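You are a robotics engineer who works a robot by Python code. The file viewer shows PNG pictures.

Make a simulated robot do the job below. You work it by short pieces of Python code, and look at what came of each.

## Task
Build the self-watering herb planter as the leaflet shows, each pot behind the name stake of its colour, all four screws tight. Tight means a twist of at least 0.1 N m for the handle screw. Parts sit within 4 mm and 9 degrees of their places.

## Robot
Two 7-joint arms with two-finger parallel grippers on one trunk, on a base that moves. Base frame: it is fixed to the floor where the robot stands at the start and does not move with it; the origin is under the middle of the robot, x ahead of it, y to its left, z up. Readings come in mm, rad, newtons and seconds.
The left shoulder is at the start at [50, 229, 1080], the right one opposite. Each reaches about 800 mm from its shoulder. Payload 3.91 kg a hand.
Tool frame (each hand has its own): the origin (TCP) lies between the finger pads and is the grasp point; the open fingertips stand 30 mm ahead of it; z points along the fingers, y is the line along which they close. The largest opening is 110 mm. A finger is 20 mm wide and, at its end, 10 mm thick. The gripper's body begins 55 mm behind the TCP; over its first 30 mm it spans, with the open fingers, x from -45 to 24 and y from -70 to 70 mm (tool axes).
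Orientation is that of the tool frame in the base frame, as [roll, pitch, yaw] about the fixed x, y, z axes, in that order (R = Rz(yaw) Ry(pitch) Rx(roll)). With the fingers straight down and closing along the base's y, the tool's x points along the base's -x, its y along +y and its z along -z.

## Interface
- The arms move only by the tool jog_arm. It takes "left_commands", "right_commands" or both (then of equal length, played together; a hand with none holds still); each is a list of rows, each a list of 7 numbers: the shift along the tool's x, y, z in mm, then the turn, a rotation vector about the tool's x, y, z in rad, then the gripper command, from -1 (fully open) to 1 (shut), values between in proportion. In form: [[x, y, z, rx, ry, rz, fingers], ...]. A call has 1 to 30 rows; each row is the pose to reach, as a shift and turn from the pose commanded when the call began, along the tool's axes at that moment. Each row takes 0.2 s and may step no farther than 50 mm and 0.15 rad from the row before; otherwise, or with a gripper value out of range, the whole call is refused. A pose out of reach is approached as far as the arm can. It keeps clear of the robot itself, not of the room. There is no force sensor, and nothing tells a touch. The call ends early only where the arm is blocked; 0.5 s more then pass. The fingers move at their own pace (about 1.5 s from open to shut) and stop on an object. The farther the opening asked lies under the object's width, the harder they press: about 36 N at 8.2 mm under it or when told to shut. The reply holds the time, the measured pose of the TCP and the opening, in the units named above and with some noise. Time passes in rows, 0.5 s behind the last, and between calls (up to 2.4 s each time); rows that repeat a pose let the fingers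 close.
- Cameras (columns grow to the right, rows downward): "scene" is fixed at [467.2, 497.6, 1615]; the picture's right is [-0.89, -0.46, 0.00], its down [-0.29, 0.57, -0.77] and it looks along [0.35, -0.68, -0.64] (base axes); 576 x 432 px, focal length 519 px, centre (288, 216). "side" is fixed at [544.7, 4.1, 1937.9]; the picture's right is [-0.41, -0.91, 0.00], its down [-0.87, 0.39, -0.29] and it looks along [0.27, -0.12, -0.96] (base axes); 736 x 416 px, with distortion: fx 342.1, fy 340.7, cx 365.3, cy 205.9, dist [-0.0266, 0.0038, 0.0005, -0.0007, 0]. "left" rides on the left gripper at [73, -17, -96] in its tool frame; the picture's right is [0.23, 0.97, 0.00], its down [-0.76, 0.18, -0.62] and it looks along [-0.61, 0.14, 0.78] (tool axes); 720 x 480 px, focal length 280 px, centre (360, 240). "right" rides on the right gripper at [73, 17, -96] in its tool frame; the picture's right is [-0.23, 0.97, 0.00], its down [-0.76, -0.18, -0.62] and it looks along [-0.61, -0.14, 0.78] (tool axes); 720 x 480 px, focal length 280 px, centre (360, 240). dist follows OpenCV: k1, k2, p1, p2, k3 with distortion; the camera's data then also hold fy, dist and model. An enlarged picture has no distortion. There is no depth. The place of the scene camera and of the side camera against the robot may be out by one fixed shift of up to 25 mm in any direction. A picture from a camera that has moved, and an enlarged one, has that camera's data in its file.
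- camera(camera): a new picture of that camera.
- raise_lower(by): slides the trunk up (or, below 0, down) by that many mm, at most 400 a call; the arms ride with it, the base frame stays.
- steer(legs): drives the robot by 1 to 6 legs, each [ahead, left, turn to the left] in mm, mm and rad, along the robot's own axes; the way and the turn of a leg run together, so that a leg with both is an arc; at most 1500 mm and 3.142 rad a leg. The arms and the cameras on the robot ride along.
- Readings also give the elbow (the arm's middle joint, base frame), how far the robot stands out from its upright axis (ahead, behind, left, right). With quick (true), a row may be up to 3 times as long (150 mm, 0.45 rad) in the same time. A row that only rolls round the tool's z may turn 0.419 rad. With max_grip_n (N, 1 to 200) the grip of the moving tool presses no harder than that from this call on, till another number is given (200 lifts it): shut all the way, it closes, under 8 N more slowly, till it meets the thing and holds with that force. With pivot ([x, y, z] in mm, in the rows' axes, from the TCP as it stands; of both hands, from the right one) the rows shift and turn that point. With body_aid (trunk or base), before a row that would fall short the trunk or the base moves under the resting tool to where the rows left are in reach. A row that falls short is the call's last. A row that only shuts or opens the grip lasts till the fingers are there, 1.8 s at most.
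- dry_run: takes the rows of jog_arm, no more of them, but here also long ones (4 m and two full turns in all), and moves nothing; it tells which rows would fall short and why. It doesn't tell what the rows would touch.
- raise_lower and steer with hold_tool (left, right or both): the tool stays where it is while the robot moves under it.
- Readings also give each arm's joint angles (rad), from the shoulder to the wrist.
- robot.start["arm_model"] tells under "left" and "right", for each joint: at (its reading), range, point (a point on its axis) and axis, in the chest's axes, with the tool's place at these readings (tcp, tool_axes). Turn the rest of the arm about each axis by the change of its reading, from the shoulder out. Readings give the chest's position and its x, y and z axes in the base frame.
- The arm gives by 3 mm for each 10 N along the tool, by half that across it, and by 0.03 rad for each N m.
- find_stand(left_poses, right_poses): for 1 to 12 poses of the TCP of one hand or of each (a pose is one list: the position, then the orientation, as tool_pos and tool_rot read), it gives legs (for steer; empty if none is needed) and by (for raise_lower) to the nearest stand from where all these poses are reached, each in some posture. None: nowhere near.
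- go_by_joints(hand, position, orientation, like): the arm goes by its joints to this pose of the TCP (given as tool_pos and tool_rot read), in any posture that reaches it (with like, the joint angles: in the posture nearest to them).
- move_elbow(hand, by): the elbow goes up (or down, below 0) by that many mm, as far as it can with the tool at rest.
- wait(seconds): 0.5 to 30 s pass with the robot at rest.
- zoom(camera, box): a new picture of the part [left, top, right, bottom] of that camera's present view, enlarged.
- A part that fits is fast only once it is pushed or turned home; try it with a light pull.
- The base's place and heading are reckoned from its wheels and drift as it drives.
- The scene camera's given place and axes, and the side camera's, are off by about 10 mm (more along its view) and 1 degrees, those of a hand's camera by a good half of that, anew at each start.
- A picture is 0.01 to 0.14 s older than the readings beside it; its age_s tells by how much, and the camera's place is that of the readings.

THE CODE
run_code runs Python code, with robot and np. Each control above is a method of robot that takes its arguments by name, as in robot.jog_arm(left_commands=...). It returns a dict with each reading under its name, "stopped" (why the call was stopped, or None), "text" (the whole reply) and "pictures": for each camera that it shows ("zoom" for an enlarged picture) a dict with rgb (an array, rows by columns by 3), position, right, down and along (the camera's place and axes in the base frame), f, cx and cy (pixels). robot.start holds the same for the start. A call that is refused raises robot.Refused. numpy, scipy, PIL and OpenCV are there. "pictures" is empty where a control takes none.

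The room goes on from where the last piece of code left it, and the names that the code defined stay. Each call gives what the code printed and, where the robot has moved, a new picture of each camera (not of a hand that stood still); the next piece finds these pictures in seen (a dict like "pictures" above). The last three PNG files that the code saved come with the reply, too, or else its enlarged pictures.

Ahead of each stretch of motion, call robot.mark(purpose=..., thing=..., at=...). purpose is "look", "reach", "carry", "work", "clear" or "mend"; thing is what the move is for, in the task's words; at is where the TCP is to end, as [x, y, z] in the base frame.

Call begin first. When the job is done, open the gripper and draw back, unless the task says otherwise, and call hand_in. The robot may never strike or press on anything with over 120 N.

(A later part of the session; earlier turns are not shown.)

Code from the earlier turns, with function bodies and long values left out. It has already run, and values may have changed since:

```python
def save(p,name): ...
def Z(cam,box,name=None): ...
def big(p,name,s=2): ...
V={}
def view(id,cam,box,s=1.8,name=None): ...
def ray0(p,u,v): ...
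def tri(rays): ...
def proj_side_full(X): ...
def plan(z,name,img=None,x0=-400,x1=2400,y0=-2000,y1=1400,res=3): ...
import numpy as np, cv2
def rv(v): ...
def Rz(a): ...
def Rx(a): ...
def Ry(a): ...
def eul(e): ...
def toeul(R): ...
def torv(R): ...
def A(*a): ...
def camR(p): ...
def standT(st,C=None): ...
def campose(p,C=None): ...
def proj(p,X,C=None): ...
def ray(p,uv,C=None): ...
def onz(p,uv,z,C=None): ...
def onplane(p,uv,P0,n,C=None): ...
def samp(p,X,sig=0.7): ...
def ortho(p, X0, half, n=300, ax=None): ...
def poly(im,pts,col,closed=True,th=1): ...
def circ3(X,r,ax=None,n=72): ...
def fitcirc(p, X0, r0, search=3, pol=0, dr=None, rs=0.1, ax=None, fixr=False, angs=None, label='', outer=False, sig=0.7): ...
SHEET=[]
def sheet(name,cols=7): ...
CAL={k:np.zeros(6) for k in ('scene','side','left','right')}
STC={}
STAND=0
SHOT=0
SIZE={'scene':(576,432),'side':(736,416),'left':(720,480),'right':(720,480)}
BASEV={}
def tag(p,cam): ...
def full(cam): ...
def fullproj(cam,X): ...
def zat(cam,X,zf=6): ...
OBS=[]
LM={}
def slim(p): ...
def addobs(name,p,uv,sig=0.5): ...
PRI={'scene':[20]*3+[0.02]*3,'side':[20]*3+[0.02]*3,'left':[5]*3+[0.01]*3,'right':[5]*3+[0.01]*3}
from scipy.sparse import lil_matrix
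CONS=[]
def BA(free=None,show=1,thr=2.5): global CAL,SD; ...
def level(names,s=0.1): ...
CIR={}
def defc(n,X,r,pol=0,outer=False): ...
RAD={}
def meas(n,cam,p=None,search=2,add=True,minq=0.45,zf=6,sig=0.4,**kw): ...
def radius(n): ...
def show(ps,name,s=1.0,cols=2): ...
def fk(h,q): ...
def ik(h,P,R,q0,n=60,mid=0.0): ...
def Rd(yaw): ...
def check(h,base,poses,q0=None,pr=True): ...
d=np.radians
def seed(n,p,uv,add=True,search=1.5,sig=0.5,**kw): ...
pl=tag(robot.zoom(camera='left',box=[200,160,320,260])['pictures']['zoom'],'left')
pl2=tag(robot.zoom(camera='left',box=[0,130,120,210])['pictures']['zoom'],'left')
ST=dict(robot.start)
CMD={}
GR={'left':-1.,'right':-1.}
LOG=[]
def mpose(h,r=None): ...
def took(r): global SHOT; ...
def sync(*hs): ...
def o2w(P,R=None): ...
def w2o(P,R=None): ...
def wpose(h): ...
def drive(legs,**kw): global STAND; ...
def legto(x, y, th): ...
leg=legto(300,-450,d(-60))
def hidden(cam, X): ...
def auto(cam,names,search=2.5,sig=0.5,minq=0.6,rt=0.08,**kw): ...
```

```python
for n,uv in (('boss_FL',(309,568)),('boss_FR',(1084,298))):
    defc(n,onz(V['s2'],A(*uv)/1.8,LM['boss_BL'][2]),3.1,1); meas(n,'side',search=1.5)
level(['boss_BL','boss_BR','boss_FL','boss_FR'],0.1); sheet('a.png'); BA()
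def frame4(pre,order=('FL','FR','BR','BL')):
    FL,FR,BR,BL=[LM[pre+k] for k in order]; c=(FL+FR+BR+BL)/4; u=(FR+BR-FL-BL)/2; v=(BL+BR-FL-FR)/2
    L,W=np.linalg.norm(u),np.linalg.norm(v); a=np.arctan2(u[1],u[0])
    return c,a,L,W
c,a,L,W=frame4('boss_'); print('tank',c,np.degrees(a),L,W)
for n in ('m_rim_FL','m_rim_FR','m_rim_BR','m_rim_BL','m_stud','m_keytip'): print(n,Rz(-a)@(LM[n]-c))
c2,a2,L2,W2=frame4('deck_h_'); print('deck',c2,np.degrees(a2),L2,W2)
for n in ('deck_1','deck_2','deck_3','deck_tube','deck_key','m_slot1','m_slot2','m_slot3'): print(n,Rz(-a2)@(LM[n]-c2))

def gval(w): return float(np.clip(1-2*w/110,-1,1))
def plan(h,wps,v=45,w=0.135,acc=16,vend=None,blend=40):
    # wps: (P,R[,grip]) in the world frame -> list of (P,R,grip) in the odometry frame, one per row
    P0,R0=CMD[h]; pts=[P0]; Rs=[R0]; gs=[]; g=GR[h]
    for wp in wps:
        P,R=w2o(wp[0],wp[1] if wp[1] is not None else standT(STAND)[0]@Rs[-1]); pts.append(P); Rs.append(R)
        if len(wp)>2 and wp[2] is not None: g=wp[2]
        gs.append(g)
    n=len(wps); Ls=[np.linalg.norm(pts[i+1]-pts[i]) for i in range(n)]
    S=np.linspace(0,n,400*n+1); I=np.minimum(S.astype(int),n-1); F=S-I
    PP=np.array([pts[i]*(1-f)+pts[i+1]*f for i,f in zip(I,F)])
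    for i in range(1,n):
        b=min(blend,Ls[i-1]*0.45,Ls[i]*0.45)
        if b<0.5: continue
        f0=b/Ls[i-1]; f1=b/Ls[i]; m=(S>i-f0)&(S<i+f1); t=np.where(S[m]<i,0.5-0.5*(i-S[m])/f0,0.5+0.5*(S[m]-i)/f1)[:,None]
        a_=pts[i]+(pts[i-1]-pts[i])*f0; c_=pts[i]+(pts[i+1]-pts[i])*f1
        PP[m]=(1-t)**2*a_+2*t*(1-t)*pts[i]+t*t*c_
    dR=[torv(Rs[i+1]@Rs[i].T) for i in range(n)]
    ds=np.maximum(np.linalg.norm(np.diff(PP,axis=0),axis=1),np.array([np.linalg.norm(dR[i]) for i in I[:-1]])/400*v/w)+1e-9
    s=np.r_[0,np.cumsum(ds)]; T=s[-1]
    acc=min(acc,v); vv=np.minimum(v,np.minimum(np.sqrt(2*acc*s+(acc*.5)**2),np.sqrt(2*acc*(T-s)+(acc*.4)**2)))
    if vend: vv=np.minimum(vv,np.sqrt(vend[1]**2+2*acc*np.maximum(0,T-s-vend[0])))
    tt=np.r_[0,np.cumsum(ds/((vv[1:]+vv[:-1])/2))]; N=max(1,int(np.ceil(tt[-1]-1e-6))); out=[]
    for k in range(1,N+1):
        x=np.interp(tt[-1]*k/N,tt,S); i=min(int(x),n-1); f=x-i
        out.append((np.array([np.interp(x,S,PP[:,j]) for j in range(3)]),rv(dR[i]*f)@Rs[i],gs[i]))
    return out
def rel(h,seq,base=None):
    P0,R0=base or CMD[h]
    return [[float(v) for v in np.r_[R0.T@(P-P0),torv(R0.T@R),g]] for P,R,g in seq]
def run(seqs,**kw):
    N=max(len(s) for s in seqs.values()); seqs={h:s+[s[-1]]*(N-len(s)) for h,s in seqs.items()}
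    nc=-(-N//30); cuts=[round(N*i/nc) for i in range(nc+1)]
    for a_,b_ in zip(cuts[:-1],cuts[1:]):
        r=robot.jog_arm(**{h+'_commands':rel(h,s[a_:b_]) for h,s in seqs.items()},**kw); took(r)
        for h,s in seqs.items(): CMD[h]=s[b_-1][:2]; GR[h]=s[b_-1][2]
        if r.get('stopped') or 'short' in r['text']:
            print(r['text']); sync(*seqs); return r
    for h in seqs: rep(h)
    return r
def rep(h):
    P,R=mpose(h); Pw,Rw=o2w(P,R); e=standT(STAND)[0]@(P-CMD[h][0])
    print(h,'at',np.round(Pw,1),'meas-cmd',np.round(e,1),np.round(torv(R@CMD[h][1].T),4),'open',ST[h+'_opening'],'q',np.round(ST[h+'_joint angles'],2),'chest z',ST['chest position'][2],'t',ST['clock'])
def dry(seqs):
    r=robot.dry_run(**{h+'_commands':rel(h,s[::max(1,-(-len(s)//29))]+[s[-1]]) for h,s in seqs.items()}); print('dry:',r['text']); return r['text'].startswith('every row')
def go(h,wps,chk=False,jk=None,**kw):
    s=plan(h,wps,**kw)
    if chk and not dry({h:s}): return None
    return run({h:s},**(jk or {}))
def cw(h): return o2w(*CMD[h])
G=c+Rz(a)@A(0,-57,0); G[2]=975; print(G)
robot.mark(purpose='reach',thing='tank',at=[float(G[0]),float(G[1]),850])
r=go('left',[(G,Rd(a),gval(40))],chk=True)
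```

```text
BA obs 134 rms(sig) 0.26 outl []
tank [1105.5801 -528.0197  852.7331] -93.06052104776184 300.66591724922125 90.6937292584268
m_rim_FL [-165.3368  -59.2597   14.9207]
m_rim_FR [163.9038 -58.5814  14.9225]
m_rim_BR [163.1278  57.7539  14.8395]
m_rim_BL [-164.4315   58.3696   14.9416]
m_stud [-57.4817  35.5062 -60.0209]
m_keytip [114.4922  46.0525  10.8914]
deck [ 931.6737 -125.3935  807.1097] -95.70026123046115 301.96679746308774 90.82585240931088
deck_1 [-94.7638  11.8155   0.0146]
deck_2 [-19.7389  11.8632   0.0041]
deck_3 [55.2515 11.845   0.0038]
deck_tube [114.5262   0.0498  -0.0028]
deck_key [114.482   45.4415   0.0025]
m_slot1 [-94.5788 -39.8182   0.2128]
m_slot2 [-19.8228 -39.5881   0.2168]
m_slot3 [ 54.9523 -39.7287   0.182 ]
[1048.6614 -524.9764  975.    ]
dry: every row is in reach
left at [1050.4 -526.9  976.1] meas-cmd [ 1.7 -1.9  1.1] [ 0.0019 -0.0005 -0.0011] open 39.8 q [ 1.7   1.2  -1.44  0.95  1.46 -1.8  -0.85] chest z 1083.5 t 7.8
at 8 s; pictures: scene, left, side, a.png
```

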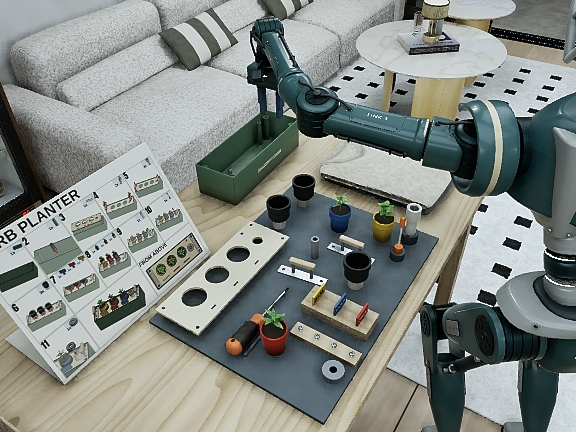

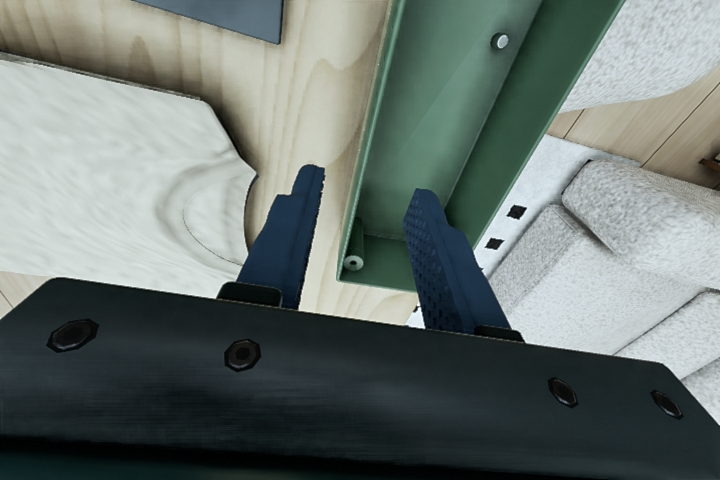

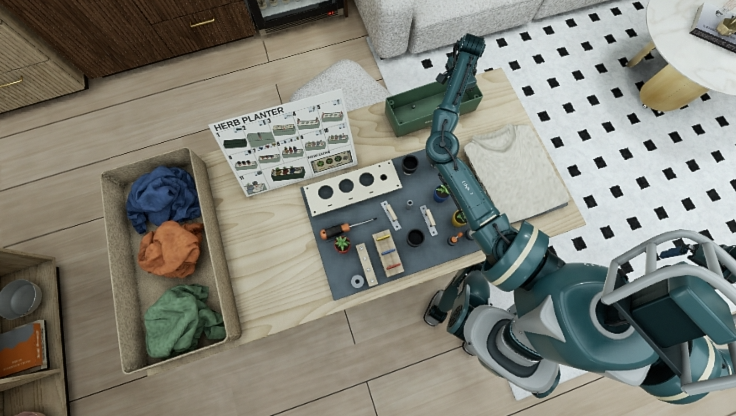

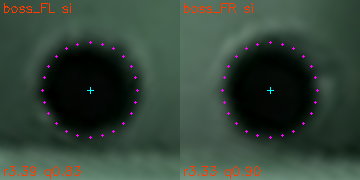

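```python
defc('stud',LM['m_stud'],4.2,-1)
p=zat('left',LM['stud'],6); p2=zat('left',LM['boss_FR'],6)
fa=tag(robot.zoom(camera='left',box=[260,145,380,225])['pictures']['zoom'],'left')
fb=tag(robot.zoom(camera='left',box=[370,165,490,245])['pictures']['zoom'],'left')
def mark_lm(p,names=None,extra=()):
    im=p['rgb'].astype(np.uint8).copy()
    for n,X in [(n,LM[n]) for n in (names or [])]+list(extra):
        q=proj(p,X)
        if np.abs(q).max()<2000: cv2.drawMarker(im,(int(q[0]),int(q[1])),(255,0,255),0,9,1); cv2.putText(im,n,(int(q[0])+5,int(q[1])),0,0.4,(255,0,0),1)
    SHEET.append(im)
def tipcorners(h):
    P,R=wpose(h); w=ST[h+'_opening']/2
    return [('%+d%+d'%(sx,sy),P+R@A(10*sx,w*sy,30)) for sx in(1,-1) for sy in(1,-1)]
for q in (p,p2): mark_lm(q,['stud','boss_FR','m_rim_FR'])
for q in (fa,fb): mark_lm(q,extra=tipcorners('left'))
sheet('a.png',2); FING=[dict(h='left',w=ST['left_opening'],a=fa,b=fb)]
```

```text
at 8 s; pictures: a.png
```

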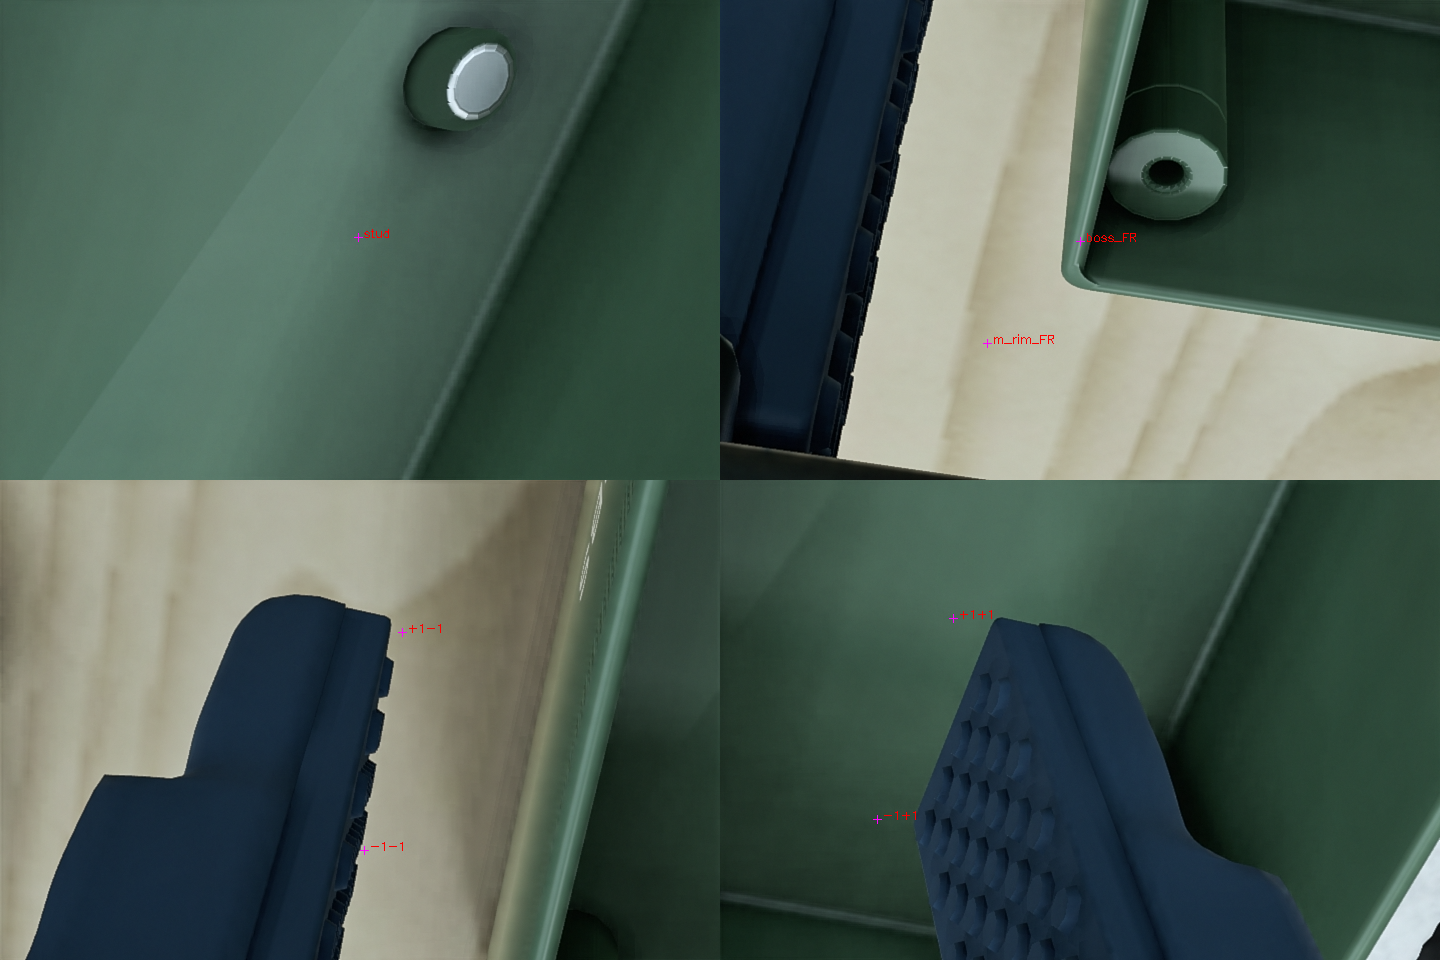

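```python
src=r'''
def BA(show=1,thr=2.5):
    global CAL,SD
    from scipy.optimize._numdiff import approx_derivative, group_columns
    names=sorted(set(o['n'] for o in OBS)); byn={n:[o for o in OBS if o['n']==n] for n in names}
    for n in names:
        if n not in LM and len(byn[n])>1: LM[n]=tri([ray(o['p'],o['uv']) for o in byn[n]])[0]
    names=[n for n in names if n in LM]; obs=[o for o in OBS if o['n'] in LM]
    keys=['scene','side','left','right','fing']; pri=dict(PRI)
    def pkeys(p):
        if p['cam'] not in('left','right'): return [p['cam']]
        return [p['cam'],'sh'+p['shot']]+(['st%d'%p['stand']] if p['stand']>0 else [])
    for k in [k for o in obs for k in pkeys(o['p'])]+[k for x in XRES for k in x[0]]:
        if k not in keys:
            keys.append(k); CAL.setdefault(k,np.zeros(6))
            if k not in pri: pri[k]=SHP if k.startswith('sh') else [40,40,0.7,0.0007,0.0007,0.06]
    ki={k:6*i for i,k in enumerate(keys)}; n0=6*len(keys); li={n:n0+3*i for i,n in enumerate(names)}
    sc=np.concatenate([pri[k] for k in keys]+[np.ones(3*len(names))])
    x0=np.concatenate([CAL[k] for k in keys]+[LM[n] for n in names])
    groups={}
    for j,o in enumerate(obs):
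        p=o['p']; g=p['cam'] if p['cam'] in('scene','side') else p['shot']
        groups.setdefault(g,[]).append(j)
    GD=[]
    for g,js in groups.items():
        GD.append((obs[js[0]]['p'],np.array(js),np.array([li[obs[j]['n']] for j in js]),np.array([(obs[j]['uv']-A(obs[j]['p']['cx'],obs[j]['p']['cy']))/obs[j]['p']['f'] for j in js]),np.array([obs[j]['p']['f']/obs[j]['s'] for j in js])))
    cons=[c for c in CONS if all(n in li for n in c[0])]
    def f(x):
        C=dict(CAL); C.update({k:x[i:i+6] for k,i in ki.items()}); r=np.zeros((len(obs),2))
        for p,js,ls,xy,w in GD:
            o,R=campose(p,C); d=(x[ls[:,None]+np.arange(3)]-o)@R
            r[js]=(d[:,:2]/d[:,2:]-xy)*w[:,None]
        nr=np.linalg.norm(r,axis=1,keepdims=True); r=r*np.sqrt(2*4*(np.sqrt(1+nr**2/4)-1)+1e-18)/(nr+1e-9)
        return np.concatenate([r.ravel(),x[:n0]/sc[:n0],(x[n0:]-x0[n0:])/100]+[np.atleast_1d(c[1](*[x[li[n]:li[n]+3] for n in c[0]])).ravel() for c in cons]+[e[1](C) for e in XRES])
    x=x0.copy(); lam=1e-7
    m=len(f(x)); S=lil_matrix((m,len(x)),dtype=int)
    for j,o in enumerate(obs):
        for k in pkeys(o['p']): S[2*j:2*j+2,ki[k]:ki[k]+6]=1
        S[2*j:2*j+2,li[o['n']]:li[o['n']]+3]=1
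    r0=2*len(obs)
    for i in range(len(x)): S[r0+i,i]=1
    r0+=len(x)
    for c in cons:
        k=np.atleast_1d(c[1](*[LM[n] for n in c[0]])).size
        for n in c[0]: S[r0:r0+k,li[n]:li[n]+3]=1
        r0+=k
    for e in XRES:
        k=len(e[1](CAL))
        for kk in e[0]: S[r0:r0+k,ki[kk]:ki[kk]+6]=1
        r0+=k
    S=S.tocsr(); gc=group_columns(S); r=f(x)
    for it in range(25):
        J=approx_derivative(lambda y:f(x+y*sc),np.zeros(len(x)),abs_step=1e-5,method='2-point',sparsity=(S,gc)); H=(J.T@J).toarray(); g=J.T@r
        for _ in range(8):
            dx=-np.linalg.solve(H+lam*np.diag(np.diag(H)),g)*sc; r2=f(x+dx)
            if r2@r2<=r@r: break
            lam*=10
        else: break
        done=r@r-r2@r2<1e-2; x=x+dx; r=r2; lam/=10
        if done: break
    for k,i in ki.items(): CAL[k]=x[i:i+6].copy()
    for n,i in li.items(): LM[n]=x[i:i+3].copy()
    sd=np.sqrt(np.abs(np.diag(np.linalg.inv(H))))*sc
    SD={k:sd[i:i+6] for k,i in ki.items()}; SD.update({n:sd[i:i+3] for n,i in li.items()})
    e=np.array([np.linalg.norm(proj(o['p'],LM[o['n']])-o['uv'])/o['s'] for o in obs])
    if show:
        print('BA obs',len(obs),'cost',round(r@r,1),'rms',round(np.sqrt((e**2).mean()/2),2),'outl',[(o['n'],o['p']['cam'][:2],o['p']['shot'],float(round(v,1))) for o,v in zip(obs,e) if v>thr*1.4])
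        if show>1:
            for k in keys:
                if not k.startswith(('sh','st')) or k=='st%d'%STAND: print(k,np.round(CAL[k][:3],2),np.round(CAL[k][3:],4),'sd',np.round(SD[k][:3],1),np.round(SD[k][3:],4))
'''
exec(src); XRES=[]; SHP=[0.4]*3+[0.001]*3
PRI['fing']=[0.6,0.5,0.7,0.6,1,1]; CAL['fing']=np.zeros(6)
MOUNT={}
for h in ('left','right'):
    pp=robot.start['pictures'][h]; P,R=mpose(h,robot.start); MOUNT[h]=(R.T@(np.array(pp['position'])-P),R.T@camR(pp)); print(h,MOUNT[h][0],MOUNT[h][1].T)
pp=BASEV['left']; P,R=mpose('left'); print(R.T@(np.array(pp['position'])-P),(R.T@camR(pp)).T)
def mount(h,C=None):
    C=C or CAL; o,R=MOUNT[h]; return o+R@C[h][:3], R@rv(C[h][3:])
def tproj(h,p,Xt,C=None):
    o,R=mount(h,C); dd=(np.asarray(Xt,float)-o)@R; return np.stack([dd[...,0]/dd[...,2]*p['f']+p['cx'],dd[...,1]/dd[...,2]*p['f']+p['cy']],-1)
def fcorner(sx,sy,w,C=None):
    k=(C or CAL)['fing']; return A(sx*(10+k[0]),sy*(w/2+0.6+k[1]),29.7+k[2])
def addfing(h,p,w,sx,sy,uv,s):
    q={k:p[k] for k in('f','cx','cy')}; uv=A(*uv)
    XRES.append(([h,'fing'],lambda C:(tproj(h,q,fcorner(sx,sy,w,C),C)-uv)/s))
addfing('left',fa,39.8,1,-1,(391,138),3); addfing('left',fb,39.8,1,1,(276,137),3); addfing('left',fb,39.8,-1,1,(195,343),4)
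addfing('left',pl,110,-1,-1,(275,146),4)
p0=robot.start['pictures']['left']
addfing('left',p0,110,1,-1,(241.5,149.5),0.9); addfing('left',p0,110,1,1,(486.5,204),0.9); addfing('left',p0,110,-1,1,(468.5,234),0.9)
p0=robot.start['pictures']['right']
addfing('right',p0,110,1,-1,(256.5,209),0.9); addfing('right',p0,110,-1,-1,(271,237),0.9); addfing('right',p0,110,1,1,(476,161),0.9)
f=seed('stud',p,(481,82),pol=0,rs=0.1); print(f['r'])
f=seed('boss_FR',p2,(1167-720,175),add=False); addobs('boss_FR',p2,(447.5,175.5),1.0)
addobs('m_rim_FR',p2,(1070-720,282),5)
CONS.append((['stud','m_stud'],lambda a,b:(a-b)/0.5))
def same_rect(pa,pb):
    o=('FL','FR','BR','BL')
    def fn(*P):
        dd=lambda Q:np.array([np.linalg.norm(Q[i]-Q[j]) for i,j in((0,1),(1,2),(2,3),(3,0),(0,2),(1,3))])
        return (dd(P[:4])-dd(P[4:]))/0.15
    CONS.append(([pa+k for k in o]+[pb+k for k in o],fn))
same_rect('boss_','deck_h_')
sheet('a.png'); BA(2)
c,a,L,W=frame4('boss_'); print('tank',c,np.degrees(a),L,W); print('hand in tank frame',Rz(-a)@(wpose('left')[0]-c),np.degrees(toeul(wpose('left')[1]@Rd(0).T)))
```

```text
left [ 71.4109 -18.3008 -96.0109] [[ 0.2271  0.9739  0.0001]
 [-0.7628  0.1779 -0.6216]
 [-0.6054  0.1411  0.7833]]
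right [ 74.7867  18.0865 -97.436 ] [[-0.227   0.9739 -0.002 ]
 [-0.761  -0.1787 -0.6236]
 [-0.6077 -0.14    0.7817]]
[ 72.6896 -16.868  -95.6648] [[ 0.2268  0.974   0.001 ]
 [-0.7612  0.1779 -0.6236]
 [-0.6075  0.1406  0.7817]]
3.867200122803617
BA obs 137 cost 1915.0 rms 22.6 outl [('stud', 'le', 'l3', 361.2), ('boss_FR', 'le', 'l3', 95.3), ('m_rim_FR', 'le', 'l3', 17.9)]
scene [-26.74  18.64   7.52] [ 0.0007 -0.0159  0.0114] sd [2.  2.5 3. ] [0.0014 0.0022 0.002 ]
side [-3.7  -1.43 -3.67] [-0.0013 -0.0031 -0.0037] sd [3.1 2.2 3.5] [0.0025 0.0025 0.0024]
left [-2.    0.54 13.85] [ 0.0054  0.0048 -0.0022] sd [0.3 0.5 1. ] [0.0023 0.0018 0.0017]
right [-2.57 -0.02  1.87] [-0.0012 -0.0021 -0.0017] sd [0.6 0.7 1. ] [0.0032 0.0032 0.0021]
fing [-0.37  0.38 -0.27] [0. 0. 0.] sd [0.1 0.2 0.7] [0.6 1.  1. ]
st2 [11.68 -2.63  0.04] [-0.     -0.     -0.0171] sd [3.6 6.3 0.7] [0.0007 0.0007 0.0076]
tank [1122.8958 -535.6728  841.0491] -92.78820128813683 306.8192353845413 92.3069724232821
hand in tank frame [ -1.4344 -58.9043 135.2166] [  0.0359   0.1145 -93.2041]
at 8 s; pictures: a.png
```

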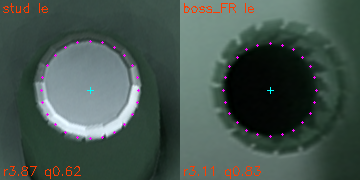

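```python
src=src.replace("def BA(show=1,thr=2.5):","def BA(show=1,thr=2.5):\n    BA1(0,thr,1e4); BA1(show,thr,4)\ndef BA1(show,thr,K):").replace("r=r*np.sqrt(2*4*(np.sqrt(1+nr**2/4)-1)+1e-18)/(nr+1e-9)","r=r*np.sqrt(2/(np.sqrt(1+nr**2/K)+1))")
exec(src)
Rn=np.array([[0.2271,0.9739,0.0],[-0.7615,0.1776,-0.6234],[-0.6071,0.1416,0.7819]]).T
def orth(R):
    u,s,vt=np.linalg.svd(R); return u@vt
MOUNT['left']=(A(73,-17,-96),orth(Rn)); Sy=np.diag([1,-1,1.]); MOUNT['right']=(A(73,17,-96),Sy@orth(Rn)@np.diag([-1,1,1.]))
print(MOUNT['right'][1].T)
BA(2)
c,a,L,W=frame4('boss_'); print('tank',c,np.degrees(a),L,W); print('hand in tank frame',Rz(-a)@(wpose('left')[0]-c),np.degrees(toeul(wpose('left')[1]@Rd(0).T)))
print([np.round(x[1](CAL),1) for x in XRES])
print(CAL['st1'],[ (k,np.round(v,3)) for k,v in CAL.items() if k.startswith('sh')])
```

```text
[[-0.2271  0.9739  0.    ]
 [-0.7615 -0.1776 -0.6234]
 [-0.6071 -0.1416  0.7819]]
BA obs 137 cost 35.7 rms 0.27 outl []
scene [-23.51  15.06   5.05] [ 0.0006 -0.0125  0.014 ] sd [1.9 2.5 2.9] [0.0013 0.0022 0.002 ]
side [-3.63 -3.08 -8.02] [-0.0011 -0.0021  0.0004] sd [3.  2.2 3.5] [0.0025 0.0025 0.0025]
left [-3.33  1.11 14.79] [0.0053 0.0021 0.0011] sd [0.3 0.5 0.9] [0.0023 0.0018 0.0017]
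right [-1.02 -0.88  0.19] [-0.0029 -0.0067  0.0021] sd [0.6 0.7 1. ] [0.0032 0.0031 0.0021]
fing [-0.38  0.31 -0.23] [0. 0. 0.] sd [0.1 0.2 0.7] [0.6 1.  1. ]
st2 [ 1.67 -4.97  0.06] [-0.     -0.0001 -0.0357] sd [3.5 4.7 0.7] [0.0007 0.0007 0.0056]
tank [1118.2566 -537.0106  842.0442] -93.03287047049145 305.32165023149713 91.85232054054909
hand in tank frame [ 14.2175 -65.1763 134.2567] [  0.0369   0.1145 -94.2706]
[array([0.1, 0.3]), array([ 0.2, -0.1]), array([ 0.1, -0.5]), array([0.2, 0.1]), array([-0.2,  0.6]), array([-0.1, -1.2]), array([-0.9,  0.7]), array([-0.8, -0.4]), array([ 0.4, -0.3]), array([0.4, 0.6])]
[ 3.7453 -0.3715 -0.0455 -0.      0.0001 -0.0157] [('shl0', array([-0.03 , -0.077, -0.031,  0.   ,  0.   , -0.   ])), ('shr0', array([ 0.04 ,  0.073,  0.027,  0.   , -0.   ,  0.   ])), ('shl1', array([ 0.054,  0.056,  0.091, -0.   ,  0.   ,  0.   ])), ('shr1', array([-0.054, -0.056, -0.106, -0.   ,  0.   , -0.   ])), ('shl3', array([ 0.  , -0.  ,  0.02, -0.  , -0.  , -0.  ]))]
at 8 s; pictures: none, as the robot has not moved
```

```python
def profile(p,P0,dirv,along,ts,rng=8,step=0.05,half=1.5):
    # mean colour across an edge; returns offsets and colours for each station
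    s=np.arange(-rng,rng,step); out=[]
    for t in ts:
        X=P0+(t+np.linspace(-half,half,7))[:,None,None]*along+s[None,:,None]*dirv
        out.append(samp(p,X).mean(0))
    return s,np.array(out)
def oview(p,X0,half,n,yaw,marks=(),grid=10,ax=None,label=None):
    ax=Rz(yaw).T if ax is None else ax; X0=np.asarray(X0,float)
    im,topx=ortho(p,X0,half,n,ax); hx,hy=(half,half) if np.isscalar(half) else half
    if grid:
        for g in np.arange(-int(hx//grid)*grid,hx+1e-6,grid):
            q=topx(X0+g*ax[0]); y=int(round(q[1])); cv2.line(im,(0,y),(6,y),(255,255,0),1); cv2.putText(im,'%g'%g,(8,y+4),0,0.35,(255,60,0),1)
        for g in np.arange(-int(hy//grid)*grid,hy+1e-6,grid):
            q=topx(X0+g*ax[1]); x=int(round(q[0])); cv2.line(im,(x,0),(x,6),(255,255,0),1); cv2.putText(im,'%g'%g,(x-8,17),0,0.35,(255,60,0),1)
    for m in marks:
        m=np.asarray(m,float)
        if m.ndim==1: q=topx(m); cv2.drawMarker(im,(int(round(q[0])),int(round(q[1]))),(255,0,255),0,9,1)
        else: poly(im,topx(m),(255,0,255))
    if label: cv2.putText(im,label,(30,im.shape[0]-6),0,0.5,(255,60,0),1)
    SHEET.append(im); return im
pf=tag(robot.zoom(camera='left',box=[200,0,620,280])['pictures']['zoom'],'left')
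for n in ('m_rim_FL','m_rim_FR','m_rim_BR','m_rim_BL','stud','m_keytip'): print(n,Rz(-a)@(LM[n]-c))
X0=c+Rz(a)@A(40,-58.5,15)
oview(pf,X0,(130,30),220,a,marks=[np.array([c+Rz(a)@A(-100,-58.5,15),c+Rz(a)@A(170,-58.5,15)])]); sheet('a.png')
```

```text
m_rim_FL [-168.2207  -60.4974   15.9669]
m_rim_FR [165.6206 -60.0017  15.9644]
m_rim_BR [165.0962  57.9716  15.8273]
m_rim_BL [-167.0324   58.5688   15.9754]
stud [-58.1036  35.7786 -60.4579]
m_keytip [116.0408  46.3888  11.4091]
at 8 s; pictures: a.png
```

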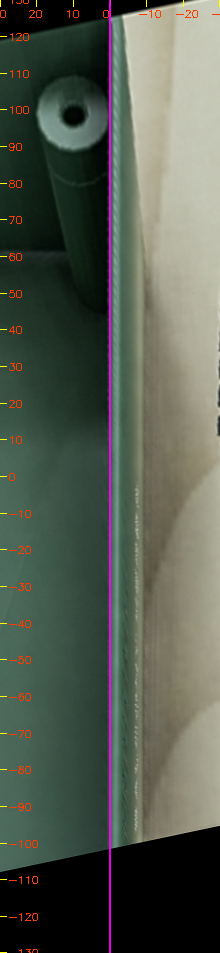

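```python
def campose2tool(h,p):
    o,R=MOUNT[h]; Rt=camR(p)@R.T; return np.array(p['position'])-Rt@o, Rt
def rep(h,r=None):
    P,R=mpose(h); Pw,Rw=o2w(P,R); Rs=standT(STAND)[0]; e=Rs@(P-CMD[h][0])
    pp=full(h); P2,R2=campose2tool(h,pp); e2=Rs@(P2-CMD[h][0])
    ERR.append((h,STAND,SHOT,e,torv(R@CMD[h][1].T),e2,torv(R2@CMD[h][1].T)))
    print(h,'at',np.round(Pw,1),'meas-cmd',np.round(e,1),np.round(torv(R@CMD[h][1].T),4),'cam',np.round(e2,1),np.round(torv(R2@CMD[h][1].T),4),'open',ST[h+'_opening'],'q',np.round(ST[h+'_joint angles'],2),'chest z',ST['chest position'][2],'t',ST['clock'])
ERR=[]
def grip(h,w,**kw):
    P,R=CMD[h]; return run({h:[(P,R,gval(w) if w is not None else 1.0)]},**kw)
G=c+Rz(a)@A(1,-60,4); print(G)
robot.mark(purpose='reach',thing='tank',at=[float(v) for v in w2o(G)])
go('left',[(G+A(0,0,70),Rd(a),gval(26)),(G,Rd(a))],v=35,vend=(40,18))
grip('left',None)
robot.mark(purpose='carry',thing='tank',at=[800,125,846])
go('left',[(G+A(0,0,7),None)],v=5)
```

```text
[1058.2878 -534.8346  846.0442]
left at [1056.9 -535.   847. ] meas-cmd [-1.4 -0.2  1. ] [ 0.004  -0.0017 -0.0006] cam [-0.8 -0.6  1.8] [ 0.0051 -0.0007 -0.0008] open 26.0 q [ 1.45  1.25 -1.56  0.98  1.59 -1.47 -0.84] chest z 1080.1 t 10.1
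left at [1060.  -533.8  847.2] meas-cmd [1.7 1.  1.2] [ 0.004   0.0005 -0.0006] cam [ 0.  -1.2  1. ] [ 0.0014 -0.0011 -0.0011] open 3.7 q [ 1.45  1.25 -1.56  0.97  1.59 -1.47 -0.84] chest z 1080.1 t 10.9
left at [1060.1 -533.8  847.3] meas-cmd [ 1.8  1.  -5.7] [ 0.004   0.0005 -0.0026] cam [ 0.1 -1.2 -5.9] [ 0.0014  0.0005 -0.0012] open 3.7 q [ 1.46  1.25 -1.55  0.98  1.59 -1.48 -0.84] chest z 1079.5 t 11.6
at 12 s; pictures: scene, left, side
```

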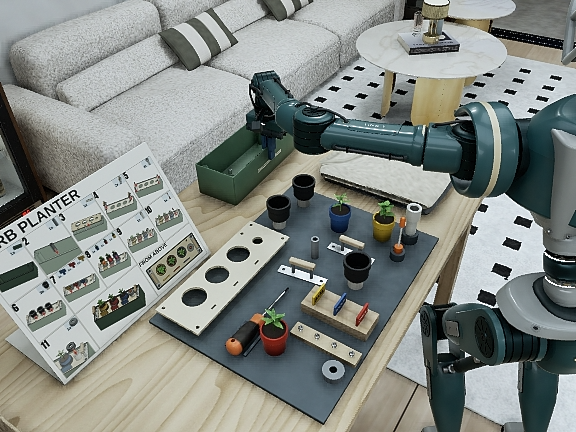

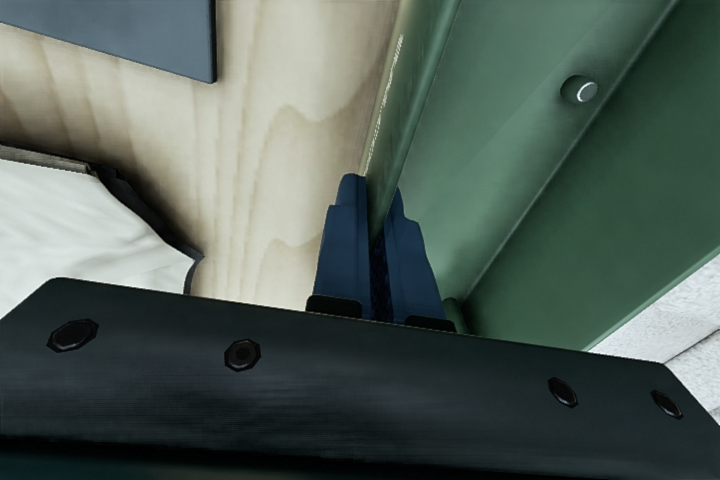

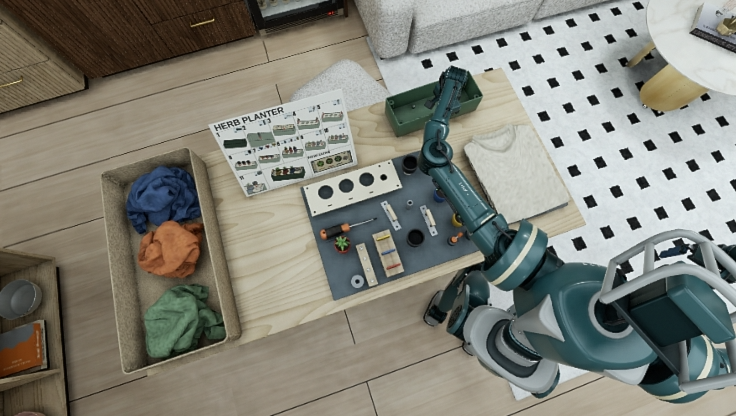

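```python
robot.mark(purpose='clear',thing='tank',at=[1040,-520,990])
go('left',[(G+A(0,0,1),None)],v=10)
grip('left',30)
fa=tag(robot.zoom(camera='left',box=[260,145,380,225])['pictures']['zoom'],'left')
o=auto('left',['stud'],search=3,pol=0,minq=0.5)
go('left',[(G+A(0,0,70),None),(G+A(-110,60,170),Rd(a+d(0)))],v=40)
sheet('a.png')
```

```text
left at [1060.  -533.8  847.2] meas-cmd [1.7 1.  0.2] [ 0.004   0.0005 -0.0006] cam [ 0.  -1.2  0.1] [ 0.0013  0.     -0.0011] open 3.7 q [ 1.45  1.25 -1.55  0.97  1.59 -1.48 -0.84] chest z 1080.7 t 12.1
left at [1057.8 -535.3  849.1] meas-cmd [-0.5 -0.5  2.1] [ 0.004   0.0005 -0.0026] cam [-0.2 -2.   0.9] [ 0.0036  0.0005 -0.0003] open 30.1 q [ 1.45  1.25 -1.55  0.97  1.59 -1.48 -0.84] chest z 1081.1 t 12.9
left ok: {}
left at [ 949.2 -473.5 1016.7] meas-cmd [0.9 1.3 0.7] [ 0.004   0.0005 -0.0006] cam [1.2 0.4 1.3] [ 0.0034 -0.0012 -0.0011] open 30.1 q [ 1.72  1.58 -1.32  1.6   1.58 -1.98 -0.54] chest z 1081.0 t 15.1
at 15 s; pictures: scene, left, side, a.png
```

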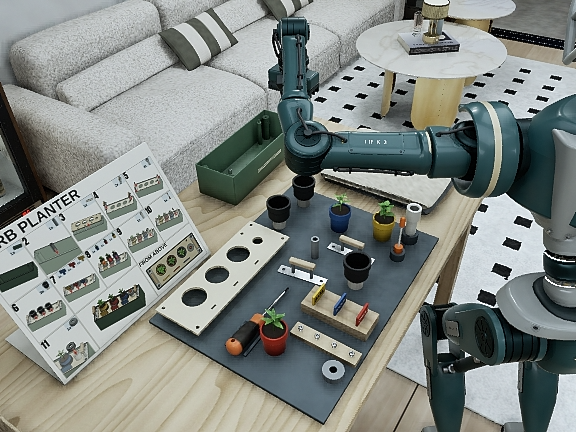

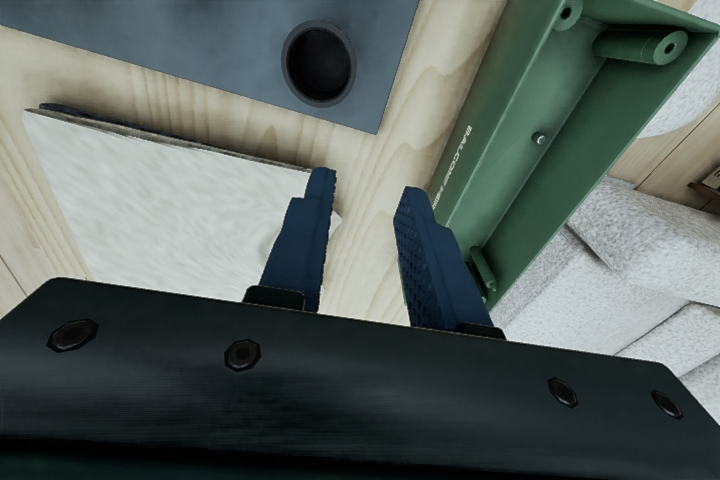

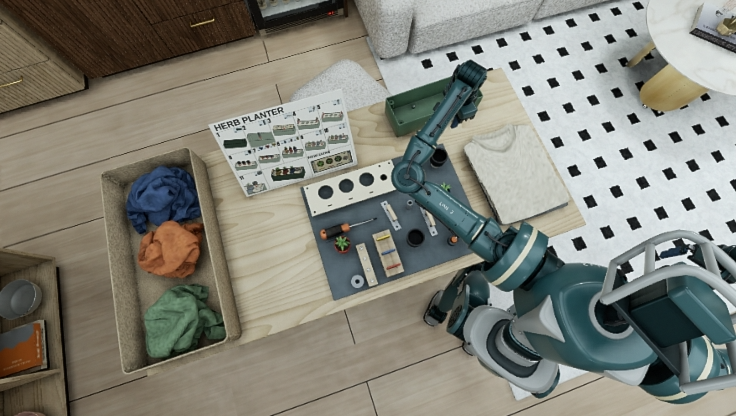

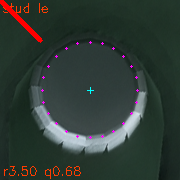

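```python
SHP=[0.8]*3+[0.0012]*3
o=auto('left',['boss_BL','boss_FL'],search=4,rt=0.15)
BA(2); sheet('a.png')
c,a,L,W=frame4('boss_'); print('tank',c,np.degrees(a),L,W)
p=view('cb','scene',[376,180,576,432],1.8,'b.png'); V['cb']=tag(p,'scene')
p=view('sb','side',[400,190,700,416],1.8,'c.png'); V['sb']=tag(p,'side')
```

```text
left ok: {'boss_BL': [1.9, 0.7], 'boss_FL': [1.6, 1.1]}
BA obs 139 cost 36.6 rms 0.26 outl []
scene [-23.65  14.95   4.46] [ 0.001  -0.0125  0.014 ] sd [2.2 2.8 3.1] [0.0013 0.0024 0.0022]
side [-3.17 -2.62 -8.2 ] [-0.0013 -0.0014  0.0003] sd [3.  2.2 3.9] [0.0023 0.0024 0.0028]
left [-3.3   1.11 14.85] [0.0053 0.0019 0.0011] sd [0.3 0.5 1. ] [0.0022 0.0021 0.0019]
right [-1.08 -0.82  0.11] [-0.0027 -0.0064  0.0029] sd [0.6 0.8 1. ] [0.0036 0.0033 0.0025]
fing [-0.39  0.3  -0.23] [0. 0. 0.] sd [0.1 0.2 0.7] [0.6 1.  1. ]
st2 [ 0.57 -7.96 -0.04] [ 0.     -0.     -0.0325] sd [3.3 3.5 0.6] [0.0007 0.0007 0.003 ]
tank [1117.8934 -536.8107  842.4368] -93.02196013227076 305.2225426752796 91.80332973301087
at 15 s; pictures: a.png, b.png, c.png
```

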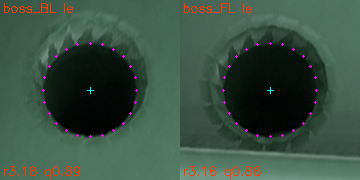

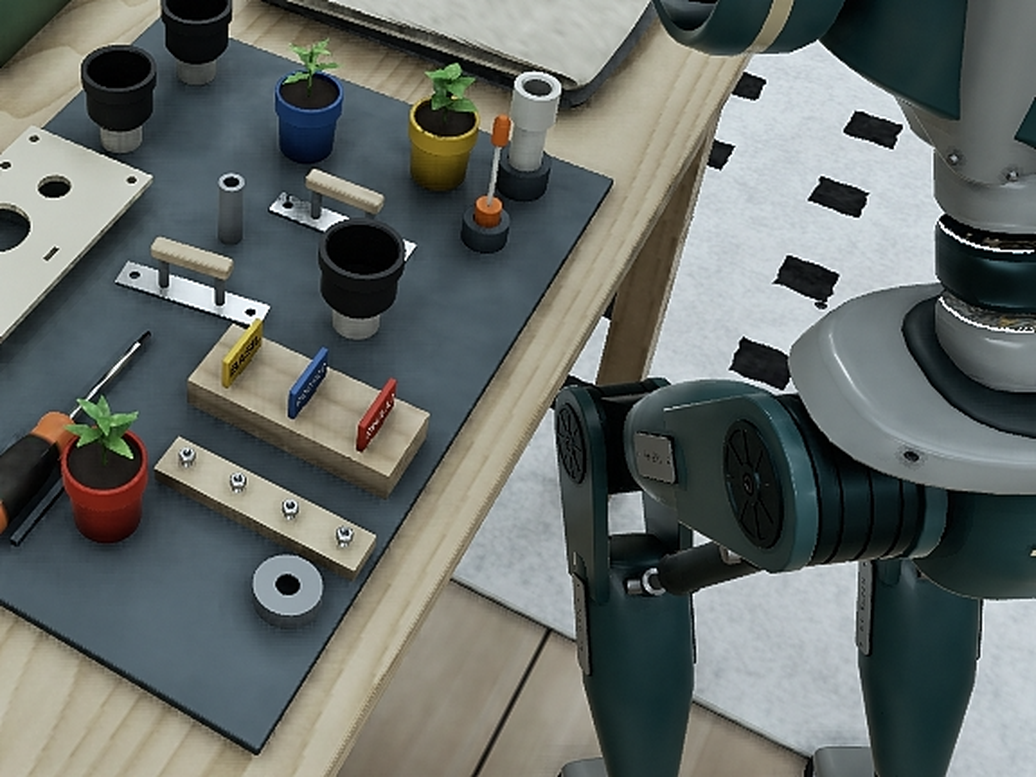

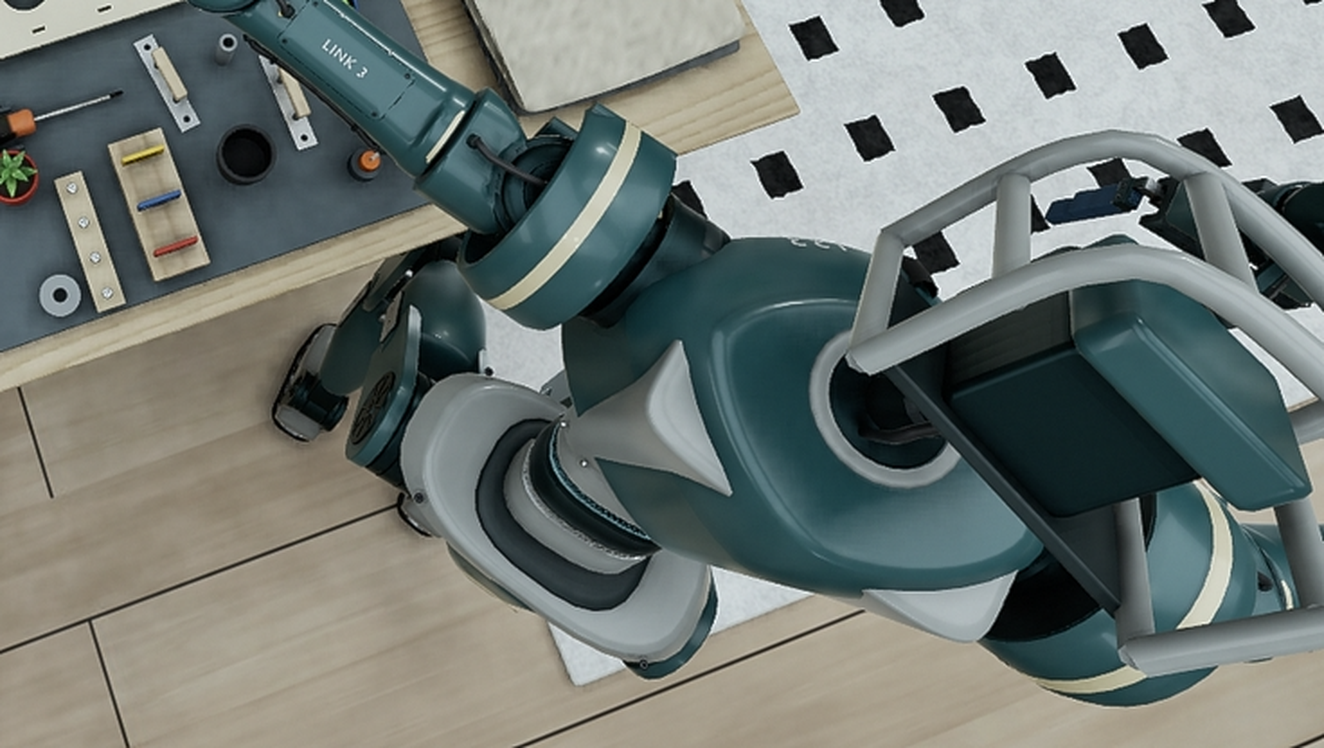

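```python
def T2(*obs):
    X,e=tri([ray(V[i],(A(u,v)+.5)/V[i]['s']) for i,u,v in obs]); return X,e[0]*2
bx,by,bt=ST['robot x, y, heading']; Pb=o2w(A(bx,by,0)); tb=bt+torv(standT(STAND)[0])[2]; print(Pb,np.degrees(tb), ST['chest position'])
for nm,o1,o2 in (('pelvis bolt',('cb',911,456),('sb',419,498)),('hip disc',('cb',750,483),('sb',370,415)),('waist bolt1',('cb',953,160),('sb',565,424)),('waist bolt2',('cb',1014,177),('sb',584,463)),('knee disc',('cb',571,440),('sb',383,280)),('plate',('cb',655,456),('sb',393,320))):
    X,e=T2(o1,o2); print(nm,np.round(X),round(e,1),'robot frame',np.round(Rz(-tb)@(X-Pb)))
print([ (n,np.round(LM[n],1)) for n in ('m_mat_FL','m_mat_BL','hA_far','cap','tube','deck_1')])
ps=tag(robot.start['pictures']['side'],'side')
for nm,i,u,v in (('edge1','sb',0,392),('edge2','sb',430,238),('corner FR','sb',800,110),('edge sc','cb',327,775),('edge sc2','cb',748,58)):
    print(nm,np.round(onz(V[i],A(u,v)/V[i]['s'],757)))
```

```text
[ 297.8615 -452.5524   -0.0385] -60.64575268092988 [298.8, -439.7, 1081.0]
pelvis bolt [ 322. -243.  818.] 0.5 robot frame [-170.  124.  818.]
hip disc [ 399. -255.  731.] 6.3 robot frame [-122.  185.  731.]
waist bolt1 [ 351. -350.  964.] 0.7 robot frame [-63.  97. 964.]
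waist bolt2 [ 318. -348.  966.] 0.8 robot frame [-81.  69. 966.]
knee disc [ 520. -378.  568.] 26.4 robot frame [ 44. 230. 568.]
plate [ 465. -359.  603.] 4.7 robot frame [  0. 192. 603.]
[('m_mat_FL', array([613.7,  83.6, 766. ])), ('m_mat_BL', array([1028.5,   41.4,  766. ])), ('hA_far', array([ 843.3, -208.5,  772.8])), ('cap', array([636.3, -11. , 784. ])), ('tube', array([ 620.3, -432. ,  867.9])), ('deck_1', array([963. , -34.5, 797.1]))]
edge1 [576.  84. 757.]
edge2 [ 531. -394.  757.]
corner FR [ 485. -835.  757.]
edge sc [574.  75. 757.]
edge sc2 [ 495. -687.  757.]
at 15 s; pictures: none, as the robot has not moved
```

```python
def edge_x(y): return 576+(y-84)*0.099
def fstand(h,poses):
    ps=[]
    for P,R in poses:
        Po,Ro=w2o(P,R); ps.append([float(v) for v in np.r_[Po,toeul(Ro)]])
    r=robot.find_stand(**{h+'_poses':ps})
    if r['legs'] is None: return None
    x,y,t=ST['robot x, y, heading']; P=A(x,y,0)
    for l in r['legs']: P=P+Rz(t)@A(l[0],l[1],0); t+=l[2]
    P=o2w(P); t+=torv(standT(STAND)[0])[2]; S=P+Rz(t)@A(50,229 if h=='left' else -229,0)
    return dict(x=int(P[0]),y=int(P[1]),hd=int(np.degrees(t)),by=r['by'],clear=int(edge_x(P[1])-P[0]),reach=[int(np.linalg.norm((np.array(p[0])-S)[:2])) for p in poses])
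for h in ('left','right'):
  for x in (1080,1120,1150,1172,1200):
    for y in (-100,-387):
      for z in (900,1040):
        print(h,x,y,z,fstand(h,[(A(x,y,z),Rd(0))]))
```

```text
left 1080 -100 900 {'x': 346, 'y': -80, 'hd': -75, 'by': 0.0, 'clear': 212, 'reach': [499]}
left 1080 -100 1040 {'x': 346, 'y': -80, 'hd': -75, 'by': 0.0, 'clear': 212, 'reach': [499]}
left 1080 -387 900 {'x': 326, 'y': -350, 'hd': -90, 'by': 0.0, 'clear': 206, 'reach': [525]}
left 1080 -387 1040 {'x': 297, 'y': -452, 'hd': -60, 'by': 100.0, 'clear': 225, 'reach': [558]}
left 1120 -100 900 {'x': 346, 'y': -80, 'hd': -75, 'by': 0.0, 'clear': 212, 'reach': [539]}
left 1120 -100 1040 {'x': 346, 'y': -80, 'hd': -75, 'by': 0.0, 'clear': 212, 'reach': [539]}
left 1120 -387 900 {'x': 326, 'y': -350, 'hd': -90, 'by': 0.0, 'clear': 206, 'reach': [565]}
left 1120 -387 1040 {'x': 833, 'y': -1098, 'hd': -30, 'by': 0.0, 'clear': -374, 'reach': [554]}
left 1150 -100 900 {'x': 346, 'y': -80, 'hd': -75, 'by': 0.0, 'clear': 212, 'reach': [569]}
left 1150 -100 1040 {'x': 375, 'y': 21, 'hd': -90, 'by': 0.0, 'clear': 194, 'reach': [550]}
left 1150 -387 900 {'x': 833, 'y': -1098, 'hd': -30, 'by': 0.0, 'clear': -374, 'reach': [561]}
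left 1150 -387 1040 None
left 1172 -100 900 {'x': 375, 'y': 21, 'hd': -90, 'by': 0.0, 'clear': 194, 'reach': [572]}
left 1172 -100 1040 None
left 1172 -387 900 None
left 1172 -387 1040 None
left 1200 -100 900 None
left 1200 -100 1040 None
left 1200 -387 900 None
left 1200 -387 1040 {'x': 1466, 'y': -1000, 'hd': 0, 'by': 100.0, 'clear': -997, 'reach': [499]}
right 1080 -100 900 {'x': 367, 'y': 188, 'hd': 29, 'by': 0.0, 'clear': 219, 'reach': [568]}
right 1080 -100 1040 None
right 1080 -387 900 {'x': 1466, 'y': -1000, 'hd': -150, 'by': 0.0, 'clear': -997, 'reach': [494]}
right 1080 -387 1040 {'x': 1466, 'y': -1000, 'hd': -150, 'by': 100.0, 'clear': -997, 'reach': [494]}
right 1120 -100 900 None
right 1120 -100 1040 None
right 1120 -387 900 {'x': 1466, 'y': -1000, 'hd': -150, 'by': 0.0, 'clear': -997, 'reach': [477]}
right 1120 -387 1040 {'x': 1466, 'y': -1000, 'hd': -150, 'by': 100.0, 'clear': -997, 'reach': [477]}
right 1150 -100 900 None
right 1150 -100 1040 None
right 1150 -387 900 {'x': 1466, 'y': -1000, 'hd': -150, 'by': 0.0, 'clear': -997, 'reach': [466]}
right 1150 -387 1040 {'x': 1466, 'y': -1000, 'hd': -150, 'by': 0.0, 'clear': -997, 'reach': [466]}
right 1172 -100 900 None
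right 1172 -100 1040 None
right 1172 -387 900 {'x': 1466, 'y': -1000, 'hd': -150, 'by': 0.0, 'clear': -997, 'reach': [459]}
right 1172 -387 1040 {'x': 1466, 'y': -1000, 'hd': -150, 'by': 0.0, 'clear': -997, 'reach': [459]}
right 1200 -100 900 None
right 1200 -100 1040 None
right 1200 -387 900 {'x': 1597, 'y': -926, 'hd': -120, 'by': 0.0, 'clear': -1121, 'reach': [497]}
right 1200 -387 1040 {'x': 1597, 'y': -926, 'hd': -120, 'by': 100.0, 'clear': -1121, 'reach': [497]}
at 15 s; pictures: scene, side
```

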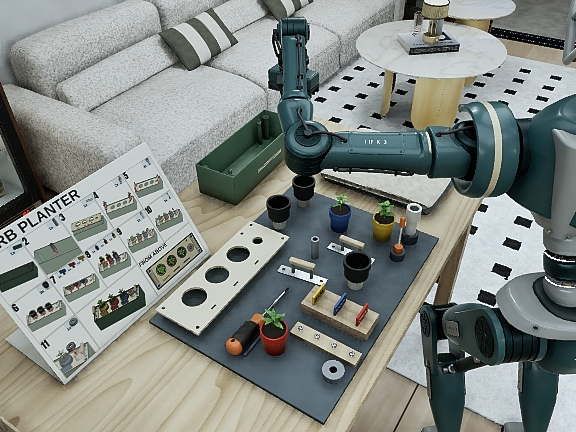

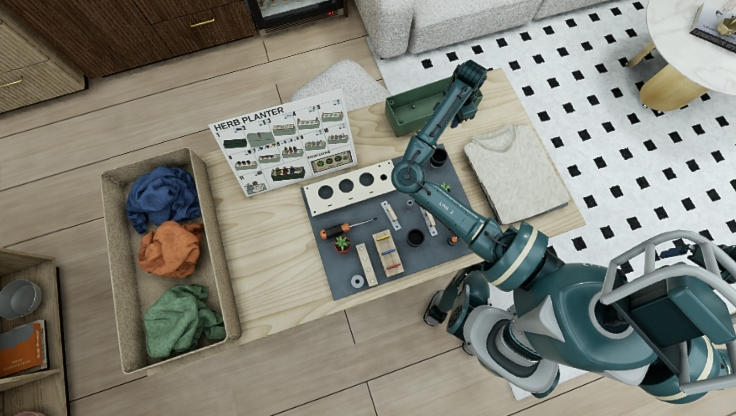

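```python
Rb=Rz(tb); ax=np.array([A(0,0,1),Rb[:,0],Rb[:,1]])
for yy in (185,):
    oview(V['cb'],Pb+Rb@A(0,yy,650),(400,350),700,0,grid=50,ax=ax,label='scene y=%d'%yy)
    oview(V['sb'],Pb+Rb@A(0,yy,650),(400,350),700,0,grid=50,ax=ax,label='side y=%d'%yy)
sheet('a.png',2)
p0=tag(robot.start['pictures']['right'],'right'); p0['stand']=0; p0['shot']='r0'
print('leg foot',onz(p0,A(231,143),0),' left leg foot',onz(p0,A(632,88),0))
print('leg top dir',onz(p0,A(112,255),600),onz(p0,A(112,255),700))
pr2=full('right'); print('leg foot',onz(pr2,A(443,45),0), onz(pr2,A(560,85),500), onz(pr2,A(560,85),600))
```

```text
leg foot [ 535.5591 -795.2316    0.    ]  left leg foot [685.1375 661.012    0.    ]
leg top dir [ 567.2293 -884.3979  600.    ] [ 507.8188 -748.0776  700.    ]
leg foot [ 519.4891 -791.8974    0.    ] [ 633.4434 -787.7096  500.    ] [ 568.4324 -788.3877  600.    ]
at 15 s; pictures: a.png
```

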